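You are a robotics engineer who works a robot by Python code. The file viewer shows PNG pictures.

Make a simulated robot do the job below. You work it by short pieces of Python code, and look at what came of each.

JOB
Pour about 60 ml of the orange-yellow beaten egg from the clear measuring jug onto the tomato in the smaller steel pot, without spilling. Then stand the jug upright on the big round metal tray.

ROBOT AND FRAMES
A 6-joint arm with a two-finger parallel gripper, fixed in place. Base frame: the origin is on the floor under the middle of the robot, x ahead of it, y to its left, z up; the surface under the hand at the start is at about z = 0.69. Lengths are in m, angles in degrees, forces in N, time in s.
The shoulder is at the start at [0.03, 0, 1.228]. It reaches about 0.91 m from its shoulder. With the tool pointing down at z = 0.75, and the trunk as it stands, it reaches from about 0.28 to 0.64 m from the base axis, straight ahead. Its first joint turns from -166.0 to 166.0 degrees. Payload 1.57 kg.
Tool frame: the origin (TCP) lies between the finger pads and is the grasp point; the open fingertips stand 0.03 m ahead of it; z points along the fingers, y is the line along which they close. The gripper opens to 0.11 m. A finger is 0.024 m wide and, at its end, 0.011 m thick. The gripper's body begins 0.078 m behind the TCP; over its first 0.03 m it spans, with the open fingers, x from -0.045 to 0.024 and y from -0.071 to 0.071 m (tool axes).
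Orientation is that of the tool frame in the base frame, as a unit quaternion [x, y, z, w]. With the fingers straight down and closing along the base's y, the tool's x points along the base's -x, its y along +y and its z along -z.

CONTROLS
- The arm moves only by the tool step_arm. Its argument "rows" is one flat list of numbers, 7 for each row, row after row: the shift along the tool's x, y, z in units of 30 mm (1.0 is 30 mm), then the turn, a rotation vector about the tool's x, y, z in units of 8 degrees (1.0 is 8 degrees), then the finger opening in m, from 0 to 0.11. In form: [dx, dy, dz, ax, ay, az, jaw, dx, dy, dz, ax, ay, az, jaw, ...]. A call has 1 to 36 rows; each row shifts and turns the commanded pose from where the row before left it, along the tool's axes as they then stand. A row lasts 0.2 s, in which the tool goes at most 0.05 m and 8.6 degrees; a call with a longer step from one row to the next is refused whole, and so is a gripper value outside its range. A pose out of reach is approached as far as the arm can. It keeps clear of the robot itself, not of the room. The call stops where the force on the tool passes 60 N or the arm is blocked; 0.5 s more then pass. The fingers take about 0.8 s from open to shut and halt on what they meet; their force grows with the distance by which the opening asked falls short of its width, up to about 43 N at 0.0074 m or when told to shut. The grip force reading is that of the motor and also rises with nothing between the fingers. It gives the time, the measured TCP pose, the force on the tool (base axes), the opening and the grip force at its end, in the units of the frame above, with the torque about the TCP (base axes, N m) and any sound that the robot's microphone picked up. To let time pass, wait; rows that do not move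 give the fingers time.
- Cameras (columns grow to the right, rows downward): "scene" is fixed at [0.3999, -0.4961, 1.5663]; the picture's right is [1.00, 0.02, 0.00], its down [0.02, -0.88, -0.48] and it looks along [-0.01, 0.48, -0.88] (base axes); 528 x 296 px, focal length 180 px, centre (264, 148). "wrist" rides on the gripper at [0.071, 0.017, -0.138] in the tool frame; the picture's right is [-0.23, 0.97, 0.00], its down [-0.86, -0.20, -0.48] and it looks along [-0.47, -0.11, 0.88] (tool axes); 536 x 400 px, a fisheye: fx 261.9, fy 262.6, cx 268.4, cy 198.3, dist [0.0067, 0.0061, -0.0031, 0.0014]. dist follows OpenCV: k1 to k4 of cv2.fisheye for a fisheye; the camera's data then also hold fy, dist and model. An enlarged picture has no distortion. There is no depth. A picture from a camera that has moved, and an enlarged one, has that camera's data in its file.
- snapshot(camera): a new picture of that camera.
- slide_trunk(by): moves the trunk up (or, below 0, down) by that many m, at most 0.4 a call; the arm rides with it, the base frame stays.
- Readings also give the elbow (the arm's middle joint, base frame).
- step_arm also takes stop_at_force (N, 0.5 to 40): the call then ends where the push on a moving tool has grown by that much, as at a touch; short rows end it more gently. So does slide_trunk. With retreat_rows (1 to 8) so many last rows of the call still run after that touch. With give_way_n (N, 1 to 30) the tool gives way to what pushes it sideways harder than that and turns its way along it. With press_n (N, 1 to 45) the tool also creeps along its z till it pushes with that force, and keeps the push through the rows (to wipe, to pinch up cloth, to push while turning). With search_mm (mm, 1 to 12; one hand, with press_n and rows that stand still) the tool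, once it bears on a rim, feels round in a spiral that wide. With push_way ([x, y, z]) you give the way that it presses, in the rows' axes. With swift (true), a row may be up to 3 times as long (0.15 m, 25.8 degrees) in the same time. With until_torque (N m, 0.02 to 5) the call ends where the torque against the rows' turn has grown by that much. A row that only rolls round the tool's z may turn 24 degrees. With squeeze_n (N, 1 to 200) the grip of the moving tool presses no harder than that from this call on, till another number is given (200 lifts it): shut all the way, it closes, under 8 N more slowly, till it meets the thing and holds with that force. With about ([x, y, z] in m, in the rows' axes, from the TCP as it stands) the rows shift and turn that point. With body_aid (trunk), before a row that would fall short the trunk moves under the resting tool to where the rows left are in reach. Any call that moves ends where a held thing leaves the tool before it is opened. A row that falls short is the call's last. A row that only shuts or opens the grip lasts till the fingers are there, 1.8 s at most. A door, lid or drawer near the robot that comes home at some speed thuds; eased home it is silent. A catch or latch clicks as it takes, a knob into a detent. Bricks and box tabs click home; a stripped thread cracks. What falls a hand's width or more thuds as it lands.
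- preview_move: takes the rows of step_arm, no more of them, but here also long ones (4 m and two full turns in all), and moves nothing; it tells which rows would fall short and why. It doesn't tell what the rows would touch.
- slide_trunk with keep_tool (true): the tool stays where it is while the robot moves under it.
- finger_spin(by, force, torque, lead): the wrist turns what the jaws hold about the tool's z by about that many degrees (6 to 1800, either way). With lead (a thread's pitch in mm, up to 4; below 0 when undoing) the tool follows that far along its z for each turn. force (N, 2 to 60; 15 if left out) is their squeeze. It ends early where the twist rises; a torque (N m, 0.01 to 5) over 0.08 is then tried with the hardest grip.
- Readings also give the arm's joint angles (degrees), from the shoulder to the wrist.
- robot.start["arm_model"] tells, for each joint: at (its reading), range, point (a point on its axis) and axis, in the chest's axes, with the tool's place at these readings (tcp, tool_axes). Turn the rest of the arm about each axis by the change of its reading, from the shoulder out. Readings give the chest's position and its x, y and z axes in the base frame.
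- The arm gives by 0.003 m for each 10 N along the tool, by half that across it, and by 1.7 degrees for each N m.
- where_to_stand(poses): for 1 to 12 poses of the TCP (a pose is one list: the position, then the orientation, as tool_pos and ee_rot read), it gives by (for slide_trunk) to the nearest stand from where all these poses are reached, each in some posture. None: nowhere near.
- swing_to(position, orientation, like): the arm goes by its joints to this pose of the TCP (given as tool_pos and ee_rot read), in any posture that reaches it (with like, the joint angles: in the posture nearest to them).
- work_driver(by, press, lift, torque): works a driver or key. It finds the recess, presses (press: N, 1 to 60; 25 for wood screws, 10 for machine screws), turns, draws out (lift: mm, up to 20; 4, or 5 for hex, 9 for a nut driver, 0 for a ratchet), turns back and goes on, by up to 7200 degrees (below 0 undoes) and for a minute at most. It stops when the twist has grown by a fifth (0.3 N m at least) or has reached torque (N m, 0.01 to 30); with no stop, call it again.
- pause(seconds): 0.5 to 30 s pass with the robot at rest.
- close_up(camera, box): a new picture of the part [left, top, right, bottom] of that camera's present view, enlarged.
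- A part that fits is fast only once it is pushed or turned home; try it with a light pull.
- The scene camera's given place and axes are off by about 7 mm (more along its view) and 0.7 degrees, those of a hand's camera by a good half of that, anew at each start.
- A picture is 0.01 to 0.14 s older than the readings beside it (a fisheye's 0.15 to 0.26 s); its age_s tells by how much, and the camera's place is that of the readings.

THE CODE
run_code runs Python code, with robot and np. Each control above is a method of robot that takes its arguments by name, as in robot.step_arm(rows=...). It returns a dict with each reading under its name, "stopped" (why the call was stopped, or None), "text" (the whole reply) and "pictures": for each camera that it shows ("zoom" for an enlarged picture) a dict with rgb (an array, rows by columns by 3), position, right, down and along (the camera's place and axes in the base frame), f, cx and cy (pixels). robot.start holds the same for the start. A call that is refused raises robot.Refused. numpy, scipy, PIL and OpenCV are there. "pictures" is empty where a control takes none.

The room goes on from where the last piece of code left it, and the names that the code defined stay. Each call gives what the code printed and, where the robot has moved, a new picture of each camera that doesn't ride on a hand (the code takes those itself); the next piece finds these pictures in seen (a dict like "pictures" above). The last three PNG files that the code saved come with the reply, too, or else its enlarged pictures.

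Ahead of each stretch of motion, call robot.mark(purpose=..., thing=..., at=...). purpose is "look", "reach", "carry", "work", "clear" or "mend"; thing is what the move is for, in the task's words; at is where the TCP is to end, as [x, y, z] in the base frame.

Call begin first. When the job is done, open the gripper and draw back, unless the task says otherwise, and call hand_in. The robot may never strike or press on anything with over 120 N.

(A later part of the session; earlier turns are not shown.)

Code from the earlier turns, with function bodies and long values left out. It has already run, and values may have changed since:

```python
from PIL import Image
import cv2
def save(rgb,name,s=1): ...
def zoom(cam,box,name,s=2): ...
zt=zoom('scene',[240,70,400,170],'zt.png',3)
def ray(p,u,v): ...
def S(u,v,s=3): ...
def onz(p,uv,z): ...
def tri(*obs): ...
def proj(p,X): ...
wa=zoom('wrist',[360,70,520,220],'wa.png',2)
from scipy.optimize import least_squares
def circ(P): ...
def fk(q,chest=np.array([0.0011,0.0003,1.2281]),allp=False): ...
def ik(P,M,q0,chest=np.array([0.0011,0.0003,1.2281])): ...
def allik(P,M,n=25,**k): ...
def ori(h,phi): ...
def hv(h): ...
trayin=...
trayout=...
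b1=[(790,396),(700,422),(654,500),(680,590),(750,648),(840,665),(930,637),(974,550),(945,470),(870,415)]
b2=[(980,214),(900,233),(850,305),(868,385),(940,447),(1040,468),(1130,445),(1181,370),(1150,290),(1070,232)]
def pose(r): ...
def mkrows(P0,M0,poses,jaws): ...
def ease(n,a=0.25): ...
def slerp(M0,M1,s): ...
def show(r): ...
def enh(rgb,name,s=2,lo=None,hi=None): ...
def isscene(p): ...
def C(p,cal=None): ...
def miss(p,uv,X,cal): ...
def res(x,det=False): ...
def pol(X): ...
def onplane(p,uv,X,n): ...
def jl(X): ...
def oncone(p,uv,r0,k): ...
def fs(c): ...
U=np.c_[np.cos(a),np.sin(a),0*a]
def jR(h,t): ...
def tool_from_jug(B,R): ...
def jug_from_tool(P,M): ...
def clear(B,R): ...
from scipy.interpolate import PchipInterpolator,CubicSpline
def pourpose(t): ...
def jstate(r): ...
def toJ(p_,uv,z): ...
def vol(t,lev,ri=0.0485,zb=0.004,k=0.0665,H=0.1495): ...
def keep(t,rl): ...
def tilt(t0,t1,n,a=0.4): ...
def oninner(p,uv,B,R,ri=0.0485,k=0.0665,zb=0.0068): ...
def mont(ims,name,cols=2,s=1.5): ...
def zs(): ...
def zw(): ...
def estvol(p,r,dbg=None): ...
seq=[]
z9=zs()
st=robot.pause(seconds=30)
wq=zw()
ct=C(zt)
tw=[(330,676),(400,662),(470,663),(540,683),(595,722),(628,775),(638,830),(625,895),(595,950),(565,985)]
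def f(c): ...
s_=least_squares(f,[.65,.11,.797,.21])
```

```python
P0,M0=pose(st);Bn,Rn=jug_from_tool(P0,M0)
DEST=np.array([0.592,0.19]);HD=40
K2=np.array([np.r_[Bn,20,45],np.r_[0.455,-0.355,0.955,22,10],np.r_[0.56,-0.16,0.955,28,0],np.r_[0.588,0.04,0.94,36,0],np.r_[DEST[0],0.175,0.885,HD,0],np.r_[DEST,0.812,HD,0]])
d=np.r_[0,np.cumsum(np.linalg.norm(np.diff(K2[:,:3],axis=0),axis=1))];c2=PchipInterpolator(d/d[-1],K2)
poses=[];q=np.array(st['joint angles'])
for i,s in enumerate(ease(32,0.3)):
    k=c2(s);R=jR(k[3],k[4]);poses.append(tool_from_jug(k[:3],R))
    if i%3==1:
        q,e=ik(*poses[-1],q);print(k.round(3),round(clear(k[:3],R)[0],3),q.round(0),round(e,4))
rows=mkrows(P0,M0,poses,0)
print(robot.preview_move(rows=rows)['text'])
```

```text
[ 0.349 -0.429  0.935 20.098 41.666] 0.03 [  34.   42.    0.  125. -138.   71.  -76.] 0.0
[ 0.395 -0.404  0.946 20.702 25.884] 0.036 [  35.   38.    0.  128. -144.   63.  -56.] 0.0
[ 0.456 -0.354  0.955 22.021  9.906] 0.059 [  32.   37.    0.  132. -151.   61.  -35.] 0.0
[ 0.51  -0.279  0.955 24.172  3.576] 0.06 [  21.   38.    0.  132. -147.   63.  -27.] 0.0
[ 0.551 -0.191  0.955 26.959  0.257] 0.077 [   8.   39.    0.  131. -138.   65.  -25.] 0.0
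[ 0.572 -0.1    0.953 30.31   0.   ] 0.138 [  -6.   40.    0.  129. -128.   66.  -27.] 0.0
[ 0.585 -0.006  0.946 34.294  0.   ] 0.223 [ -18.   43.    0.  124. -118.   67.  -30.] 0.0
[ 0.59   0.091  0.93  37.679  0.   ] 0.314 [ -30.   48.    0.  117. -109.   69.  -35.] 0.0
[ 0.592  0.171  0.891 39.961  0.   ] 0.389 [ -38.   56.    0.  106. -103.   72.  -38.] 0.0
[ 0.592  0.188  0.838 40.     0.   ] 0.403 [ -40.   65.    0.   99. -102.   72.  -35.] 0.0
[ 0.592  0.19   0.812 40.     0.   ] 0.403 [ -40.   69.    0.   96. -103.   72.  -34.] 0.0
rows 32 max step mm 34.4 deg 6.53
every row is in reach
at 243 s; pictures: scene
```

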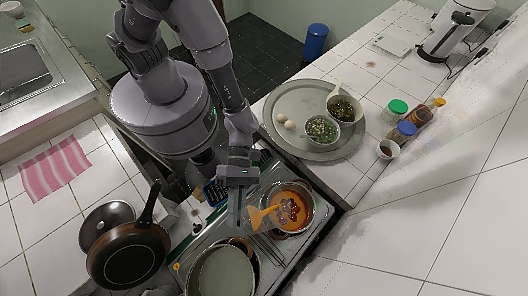

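```python
Pend,Mend=tool_from_jug(np.r_[DEST,0.797],jR(HD,0))
robot.mark(purpose='carry',thing='clear measuring jug',at=[float(x) for x in Pend])
st=robot.step_arm(rows=rows);show(st);B,R=jstate(st);print(B)
z12=zoom('scene',[250,55,380,145],'z12.png',3)
w12=robot.snapshot(camera='wrist')['pictures']['wrist'];save(w12['rgb'],'w12.png',2)
```

```text
{'stopped': None, 'clock': 249.7, 'tool_pos': [0.5121, 0.1325, 0.9002], 'ee_rot': [0.779, -0.372, 0.465, 0.195], 'wrist_force': [0.8, 0.0, -1.8], 'moment': [-0.1, 0.12, 0.02], 'finger_gap': 0.0093, 'finger_force': 43.5, 'joint angles': [-40.3, 69.0, 0.0, 96.5, -103.2, 72.0, -33.7], 'elbow': [0.2859, 0.2167, 1.3151], "joints allow a turn about the tool's z of": [200.0, -130.0], 'trunk travel left (down, up)': [-0.222, 0.368], 'chest position': [0.0013, 0.0004, 1.2281]}
spout [0.6452 0.2391 0.9619] ypr [40.3099 -0.0706 -0.2708] tilt 0.2798528777858756 side -0.2707950141377047
[0.5901 0.1914 0.8123]
at 251 s; pictures: scene, z12.png, w12.png
```

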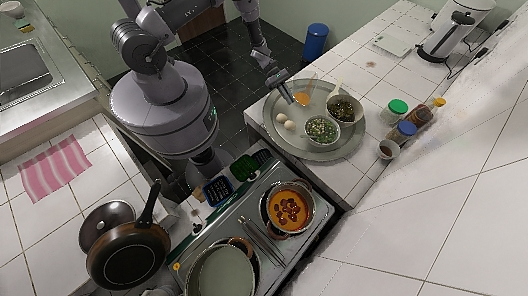

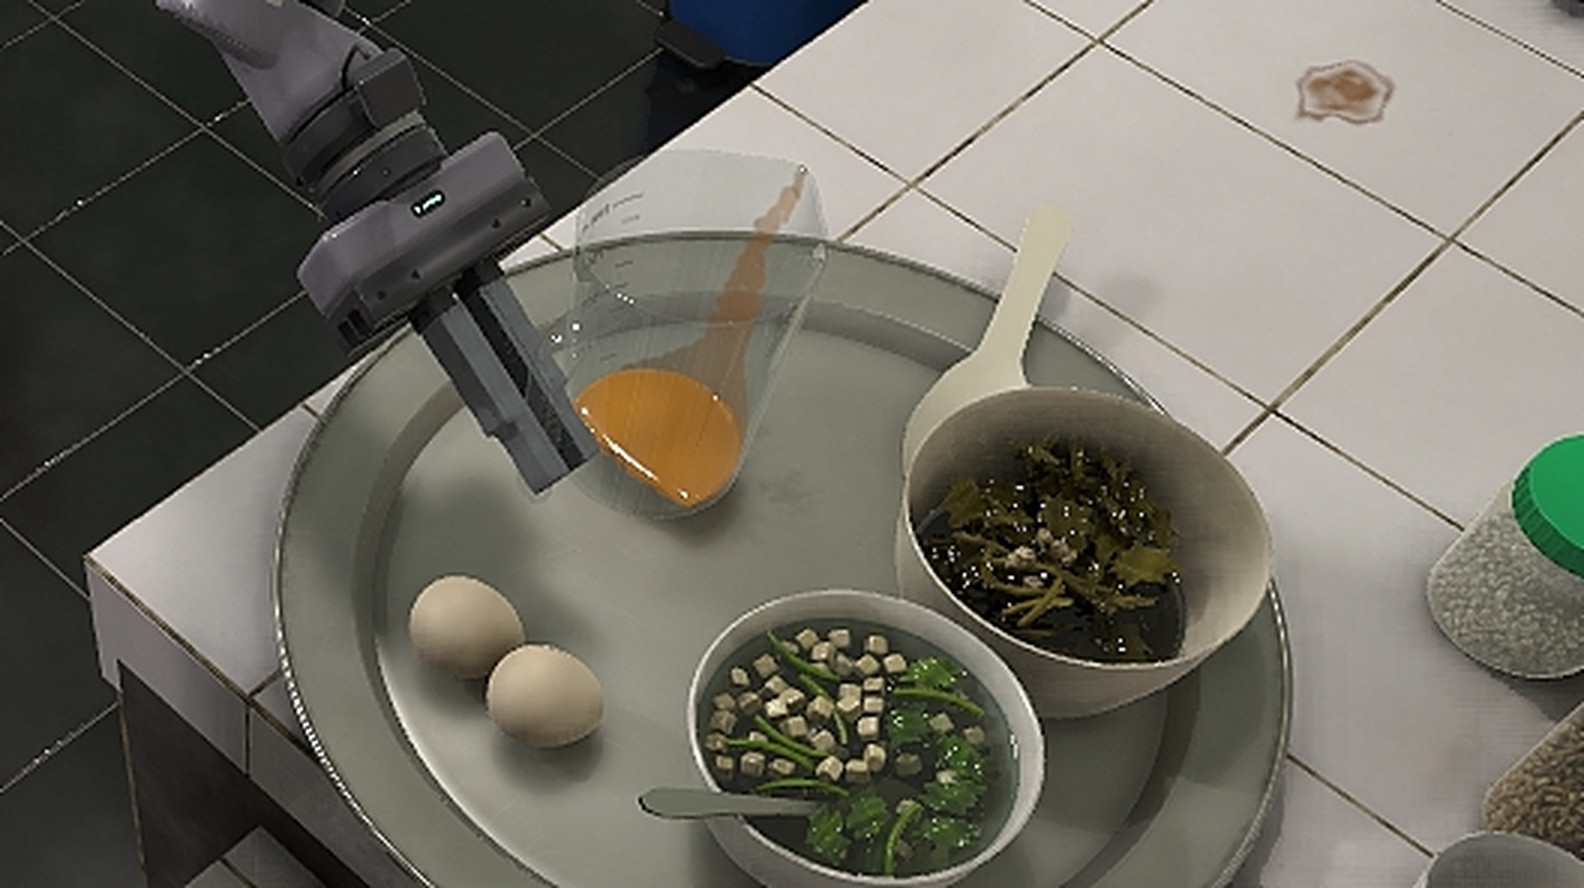

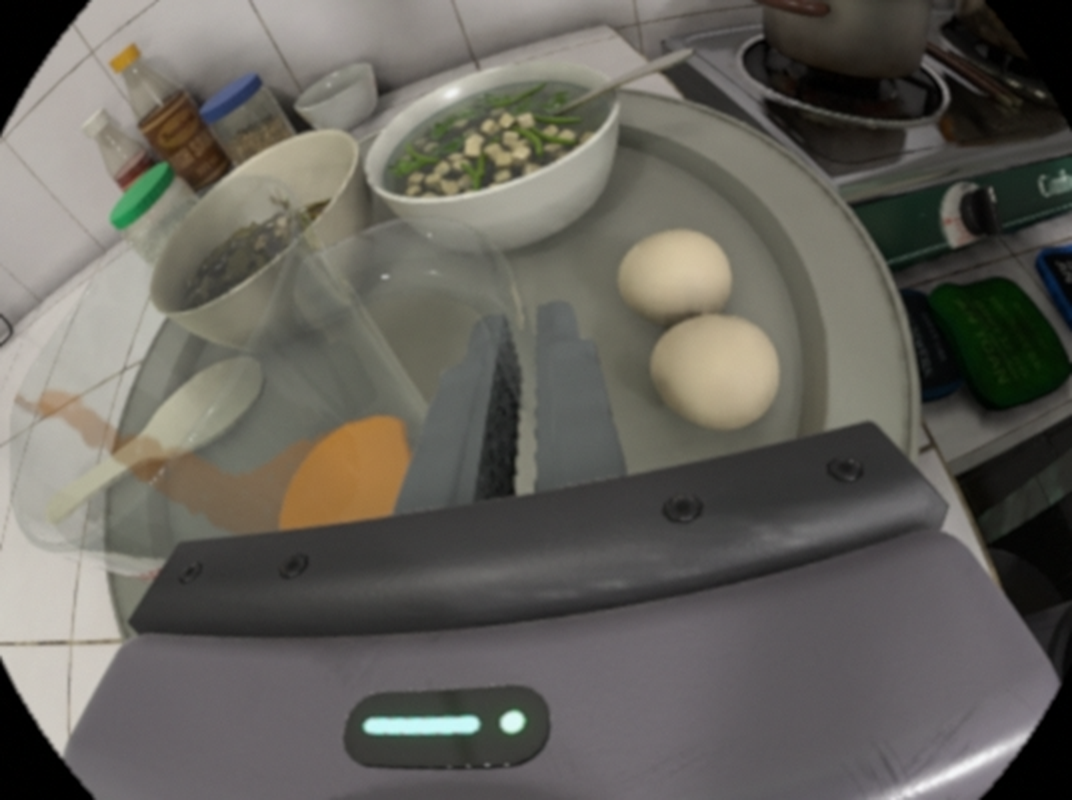

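```python
P0,M0=pose(st)
dz=np.cumsum([3.5,4,3,2,1.5,1.5,1.2,1.2,1.0])/1000
rows=mkrows(P0,M0,[(P0-[0,0,z],M0) for z in dz],0)
st=robot.step_arm(rows=rows,stop_at_force=2.5);show(st);B,R=jstate(st);print(B)
st=robot.pause(seconds=2);print(st['mean force'],st['moment'],st['tool_pos'])
```

```text
rows 9 max step mm 4.0 deg 0.0
{'stopped': "stopped in row 9: the force on the tool changed by as much as was asked; the commanded pose now lies on the row's line, as far along as the tool got", 'clock': 255.9, 'tool_pos': [0.5119, 0.131, 0.8843], 'ee_rot': [0.779, -0.374, 0.466, 0.192], 'wrist_force': [-0.9, 0.4, 0.6], 'moment': [0.01, 0.09, -0.03], 'finger_gap': 0.0093, 'finger_force': 42.7, 'joint angles': [-40.3, 71.5, 0.0, 94.9, -103.8, 71.8, -32.4], 'elbow': [0.2856, 0.2172, 1.3032], "joints allow a turn about the tool's z of": [200.0, -140.0], 'trunk travel left (down, up)': [-0.222, 0.368], 'chest position': [0.0011, 0.0003, 1.2281], 'stopped in row 9': "the force on the tool changed by as much as was asked; the commanded pose now lies on the row's line, as far along as the tool got"}
spout [0.6447 0.2372 0.9473] ypr [40.3132 -0.4849 -0.1872] tilt 0.5197541742260597 side -0.18722732906009054
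[0.5903 0.1905 0.7971]
[0.16, 0.01, 0.29] [0.0, 0.03, 0.01] [0.5119, 0.131, 0.8843]
at 258 s; pictures: scene
```

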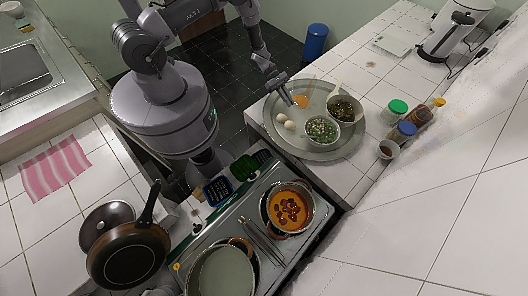

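```python
P0,M0=pose(st)
ss=ease(12,0.4);poses=[(P0-0.16*s*M0[:,2],M0) for s in ss]
rows=mkrows(P0,M0,poses,[0.026 if 0.16*s<0.125 else 0.11 for s in ss])
pv=robot.preview_move(rows=rows)['text'];print(pv)
if 'every row' in pv:
    robot.mark(purpose='clear',thing='clear measuring jug',at=[float(x) for x in poses[-1][0]])
    st=robot.step_arm(rows=[0,0,0,0,0,0,0.026]);print(st['finger_gap'],st['wrist_force'],st['stopped'])
    if st['finger_gap']>0.022:
        st=robot.step_arm(rows=rows);show(st)
z13=zoom('scene',[240,55,400,170],'z13.png',3)
w13=robot.snapshot(camera='wrist')['pictures']['wrist'];save(w13['rgb'],'w13.png',2)
z14=zoom('scene',[215,160,375,270],'z14.png',3)
```

```text
rows 12 max step mm 18.7 deg 0.0
every row is in reach
0.0263 [0.1, 0.5, 0.0] None
{'stopped': None, 'clock': 265.4, 'tool_pos': [0.4203, 0.2364, 0.9638], 'ee_rot': [0.78, -0.372, 0.464, 0.195], 'wrist_force': [0.4, -0.3, -0.3], 'moment': [0.02, 0.0, 0.02], 'finger_gap': 0.1094, 'finger_force': 0.0, 'joint angles': [-57.6, 60.5, 0.0, 98.3, -87.5, 80.4, -42.3], 'elbow': [0.2006, 0.2664, 1.3664], "joints allow a turn about the tool's z of": [210.0, -130.0], 'trunk travel left (down, up)': [-0.222, 0.368], 'chest position': [0.0011, 0.0003, 1.2281]}
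at 267 s; pictures: scene, z13.png, w13.png, z14.png
```

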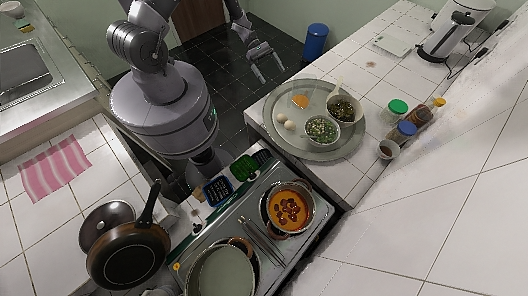

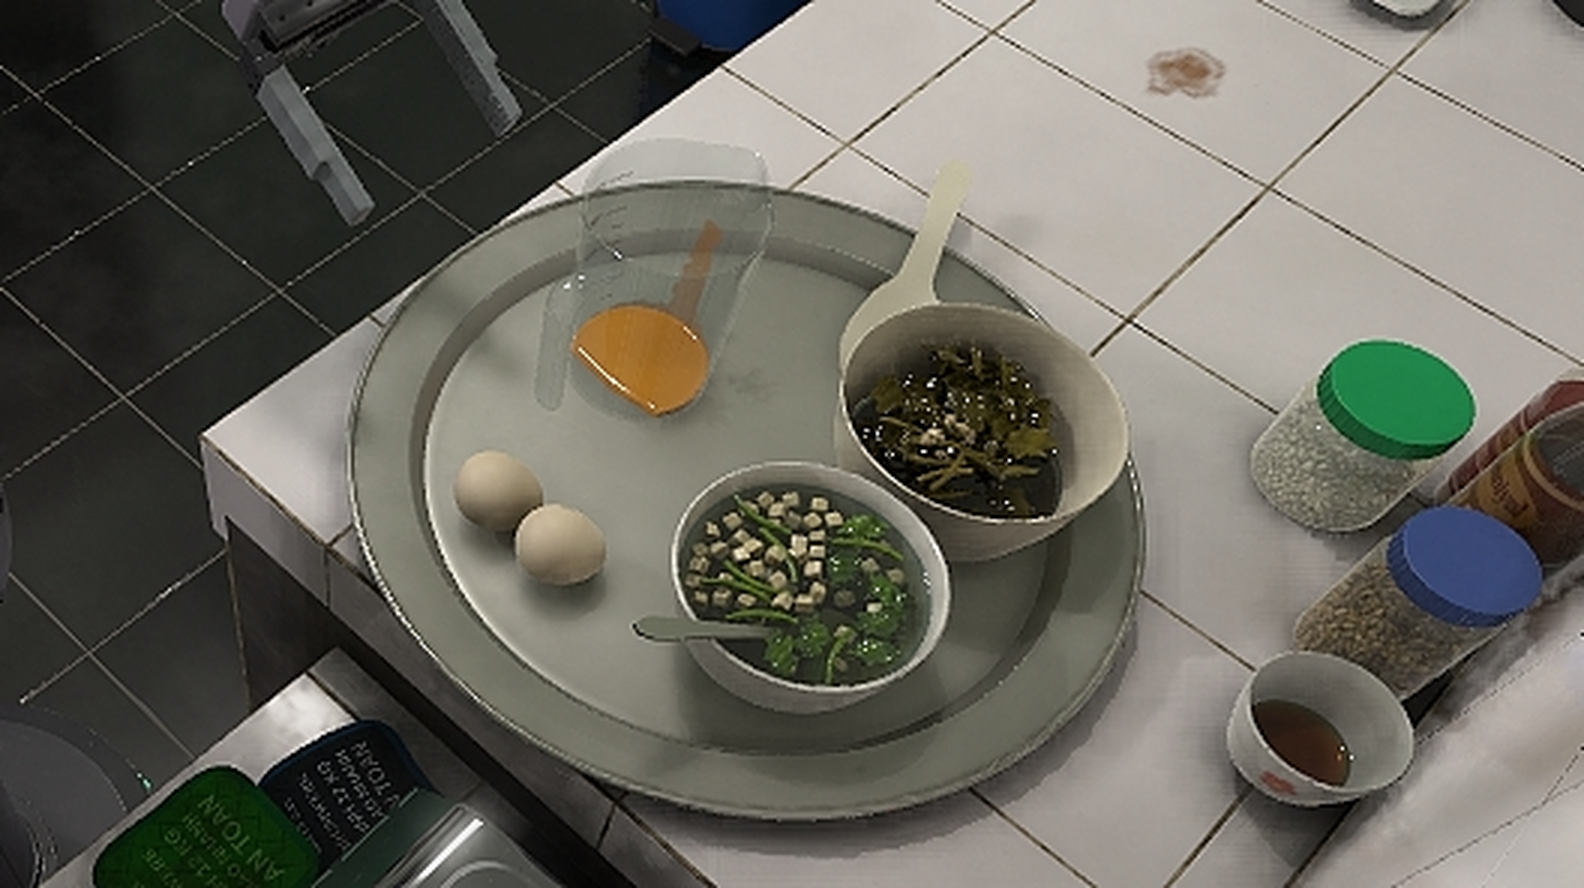

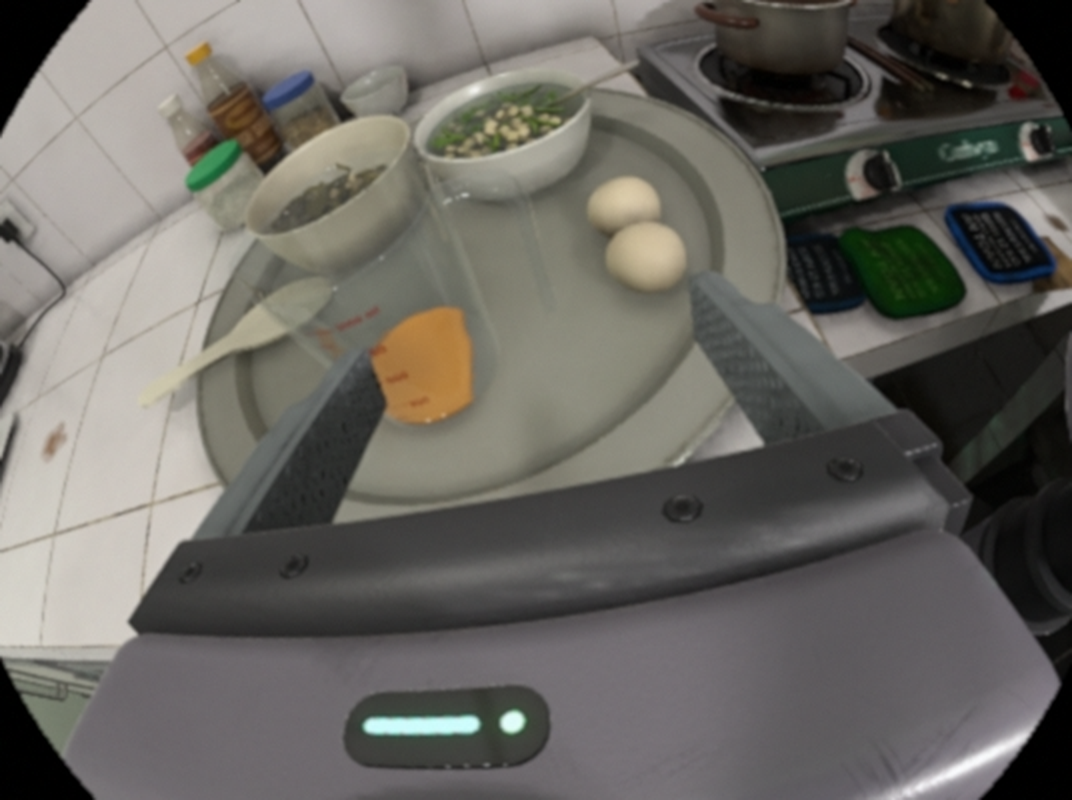

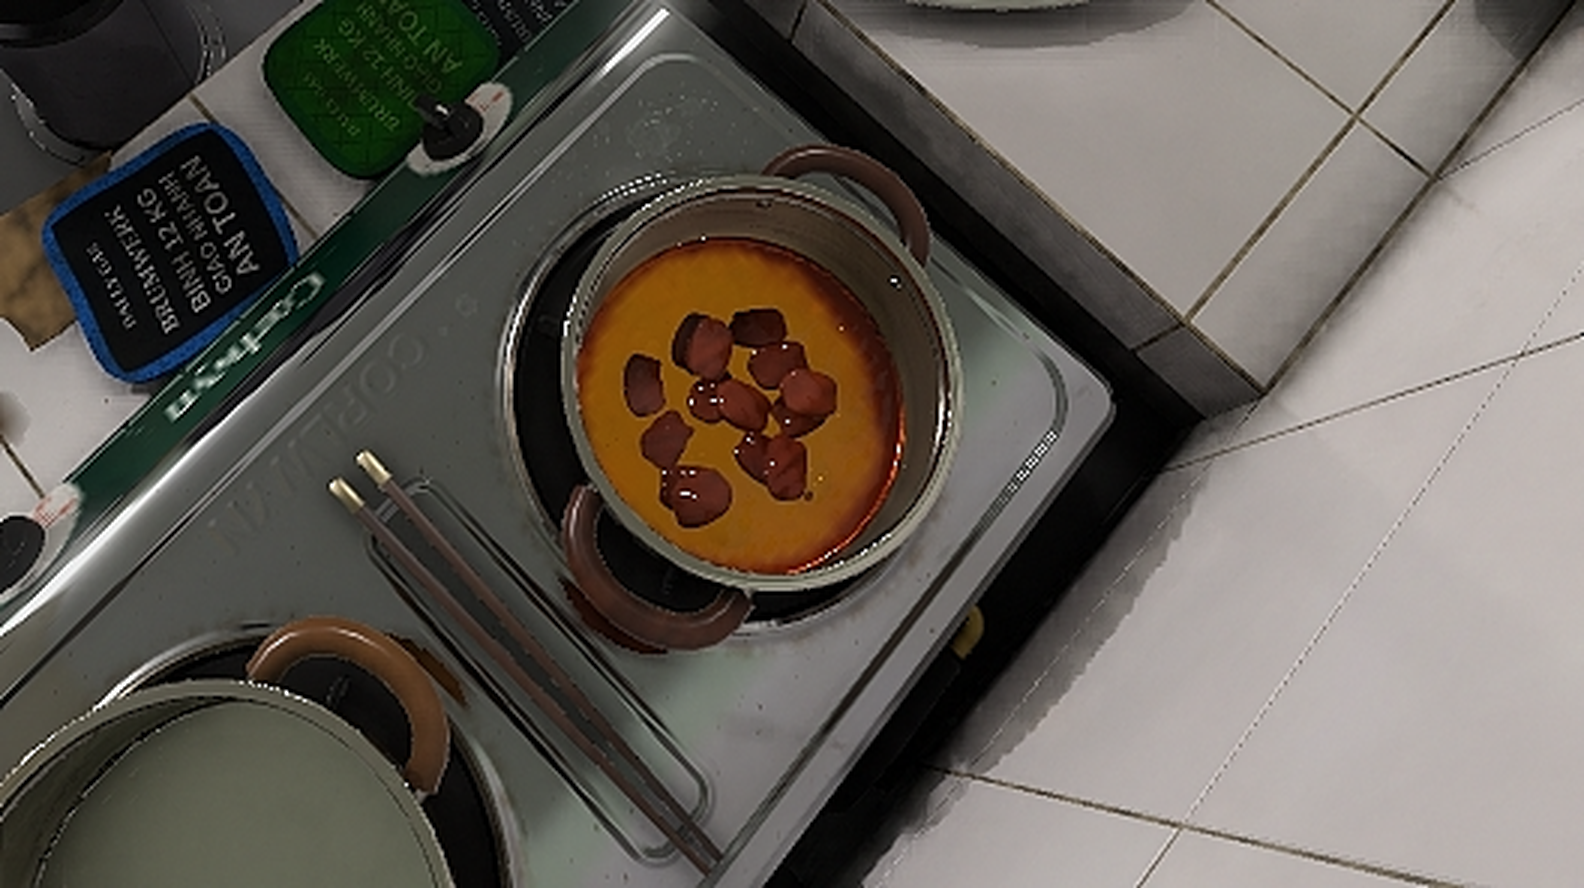

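```python
wz=robot.close_up(camera='wrist',box=[100,60,300,230])['pictures']['zoom'];enh(wz['rgb'],'chk.png',2)
im=np.array(Image.open('chk.png').convert('RGB'))
Bc=np.array([0.5903,0.1905,0.7965])
for X in np.vstack([Bc+0.0604*U[::3]+[0,0,.1495],Bc+0.0497*U[::3]]):
    u=(proj(C(wz),X)[0]+.5)*2-.5;cv2.circle(im,(int(u[0]),int(u[1])),2,(0,0,255),-1)
Image.fromarray(im).save('chk.png')
```

```text
at 270 s; pictures: chk.png
```

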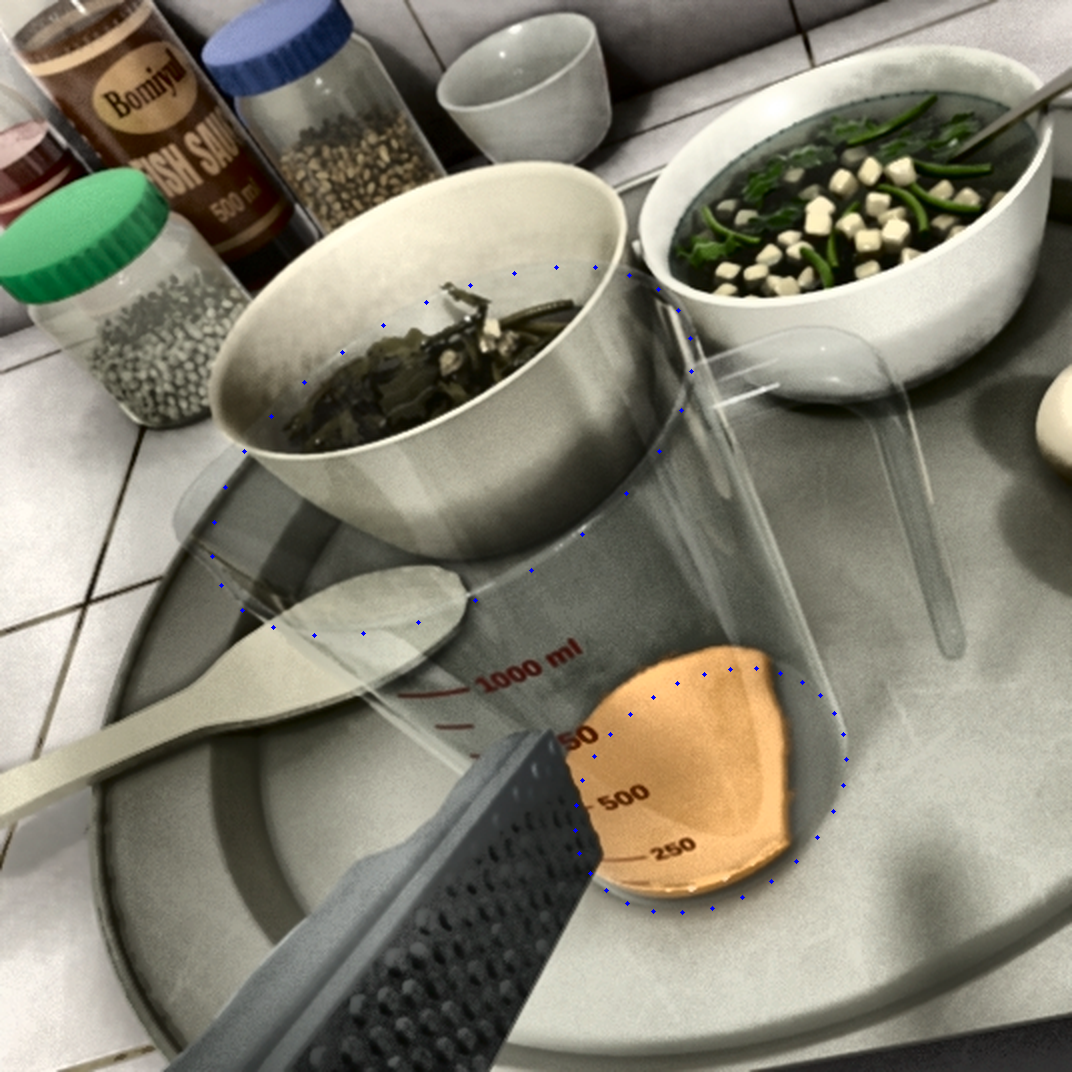

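Request:
hand_in()

```text
Handed in.
```

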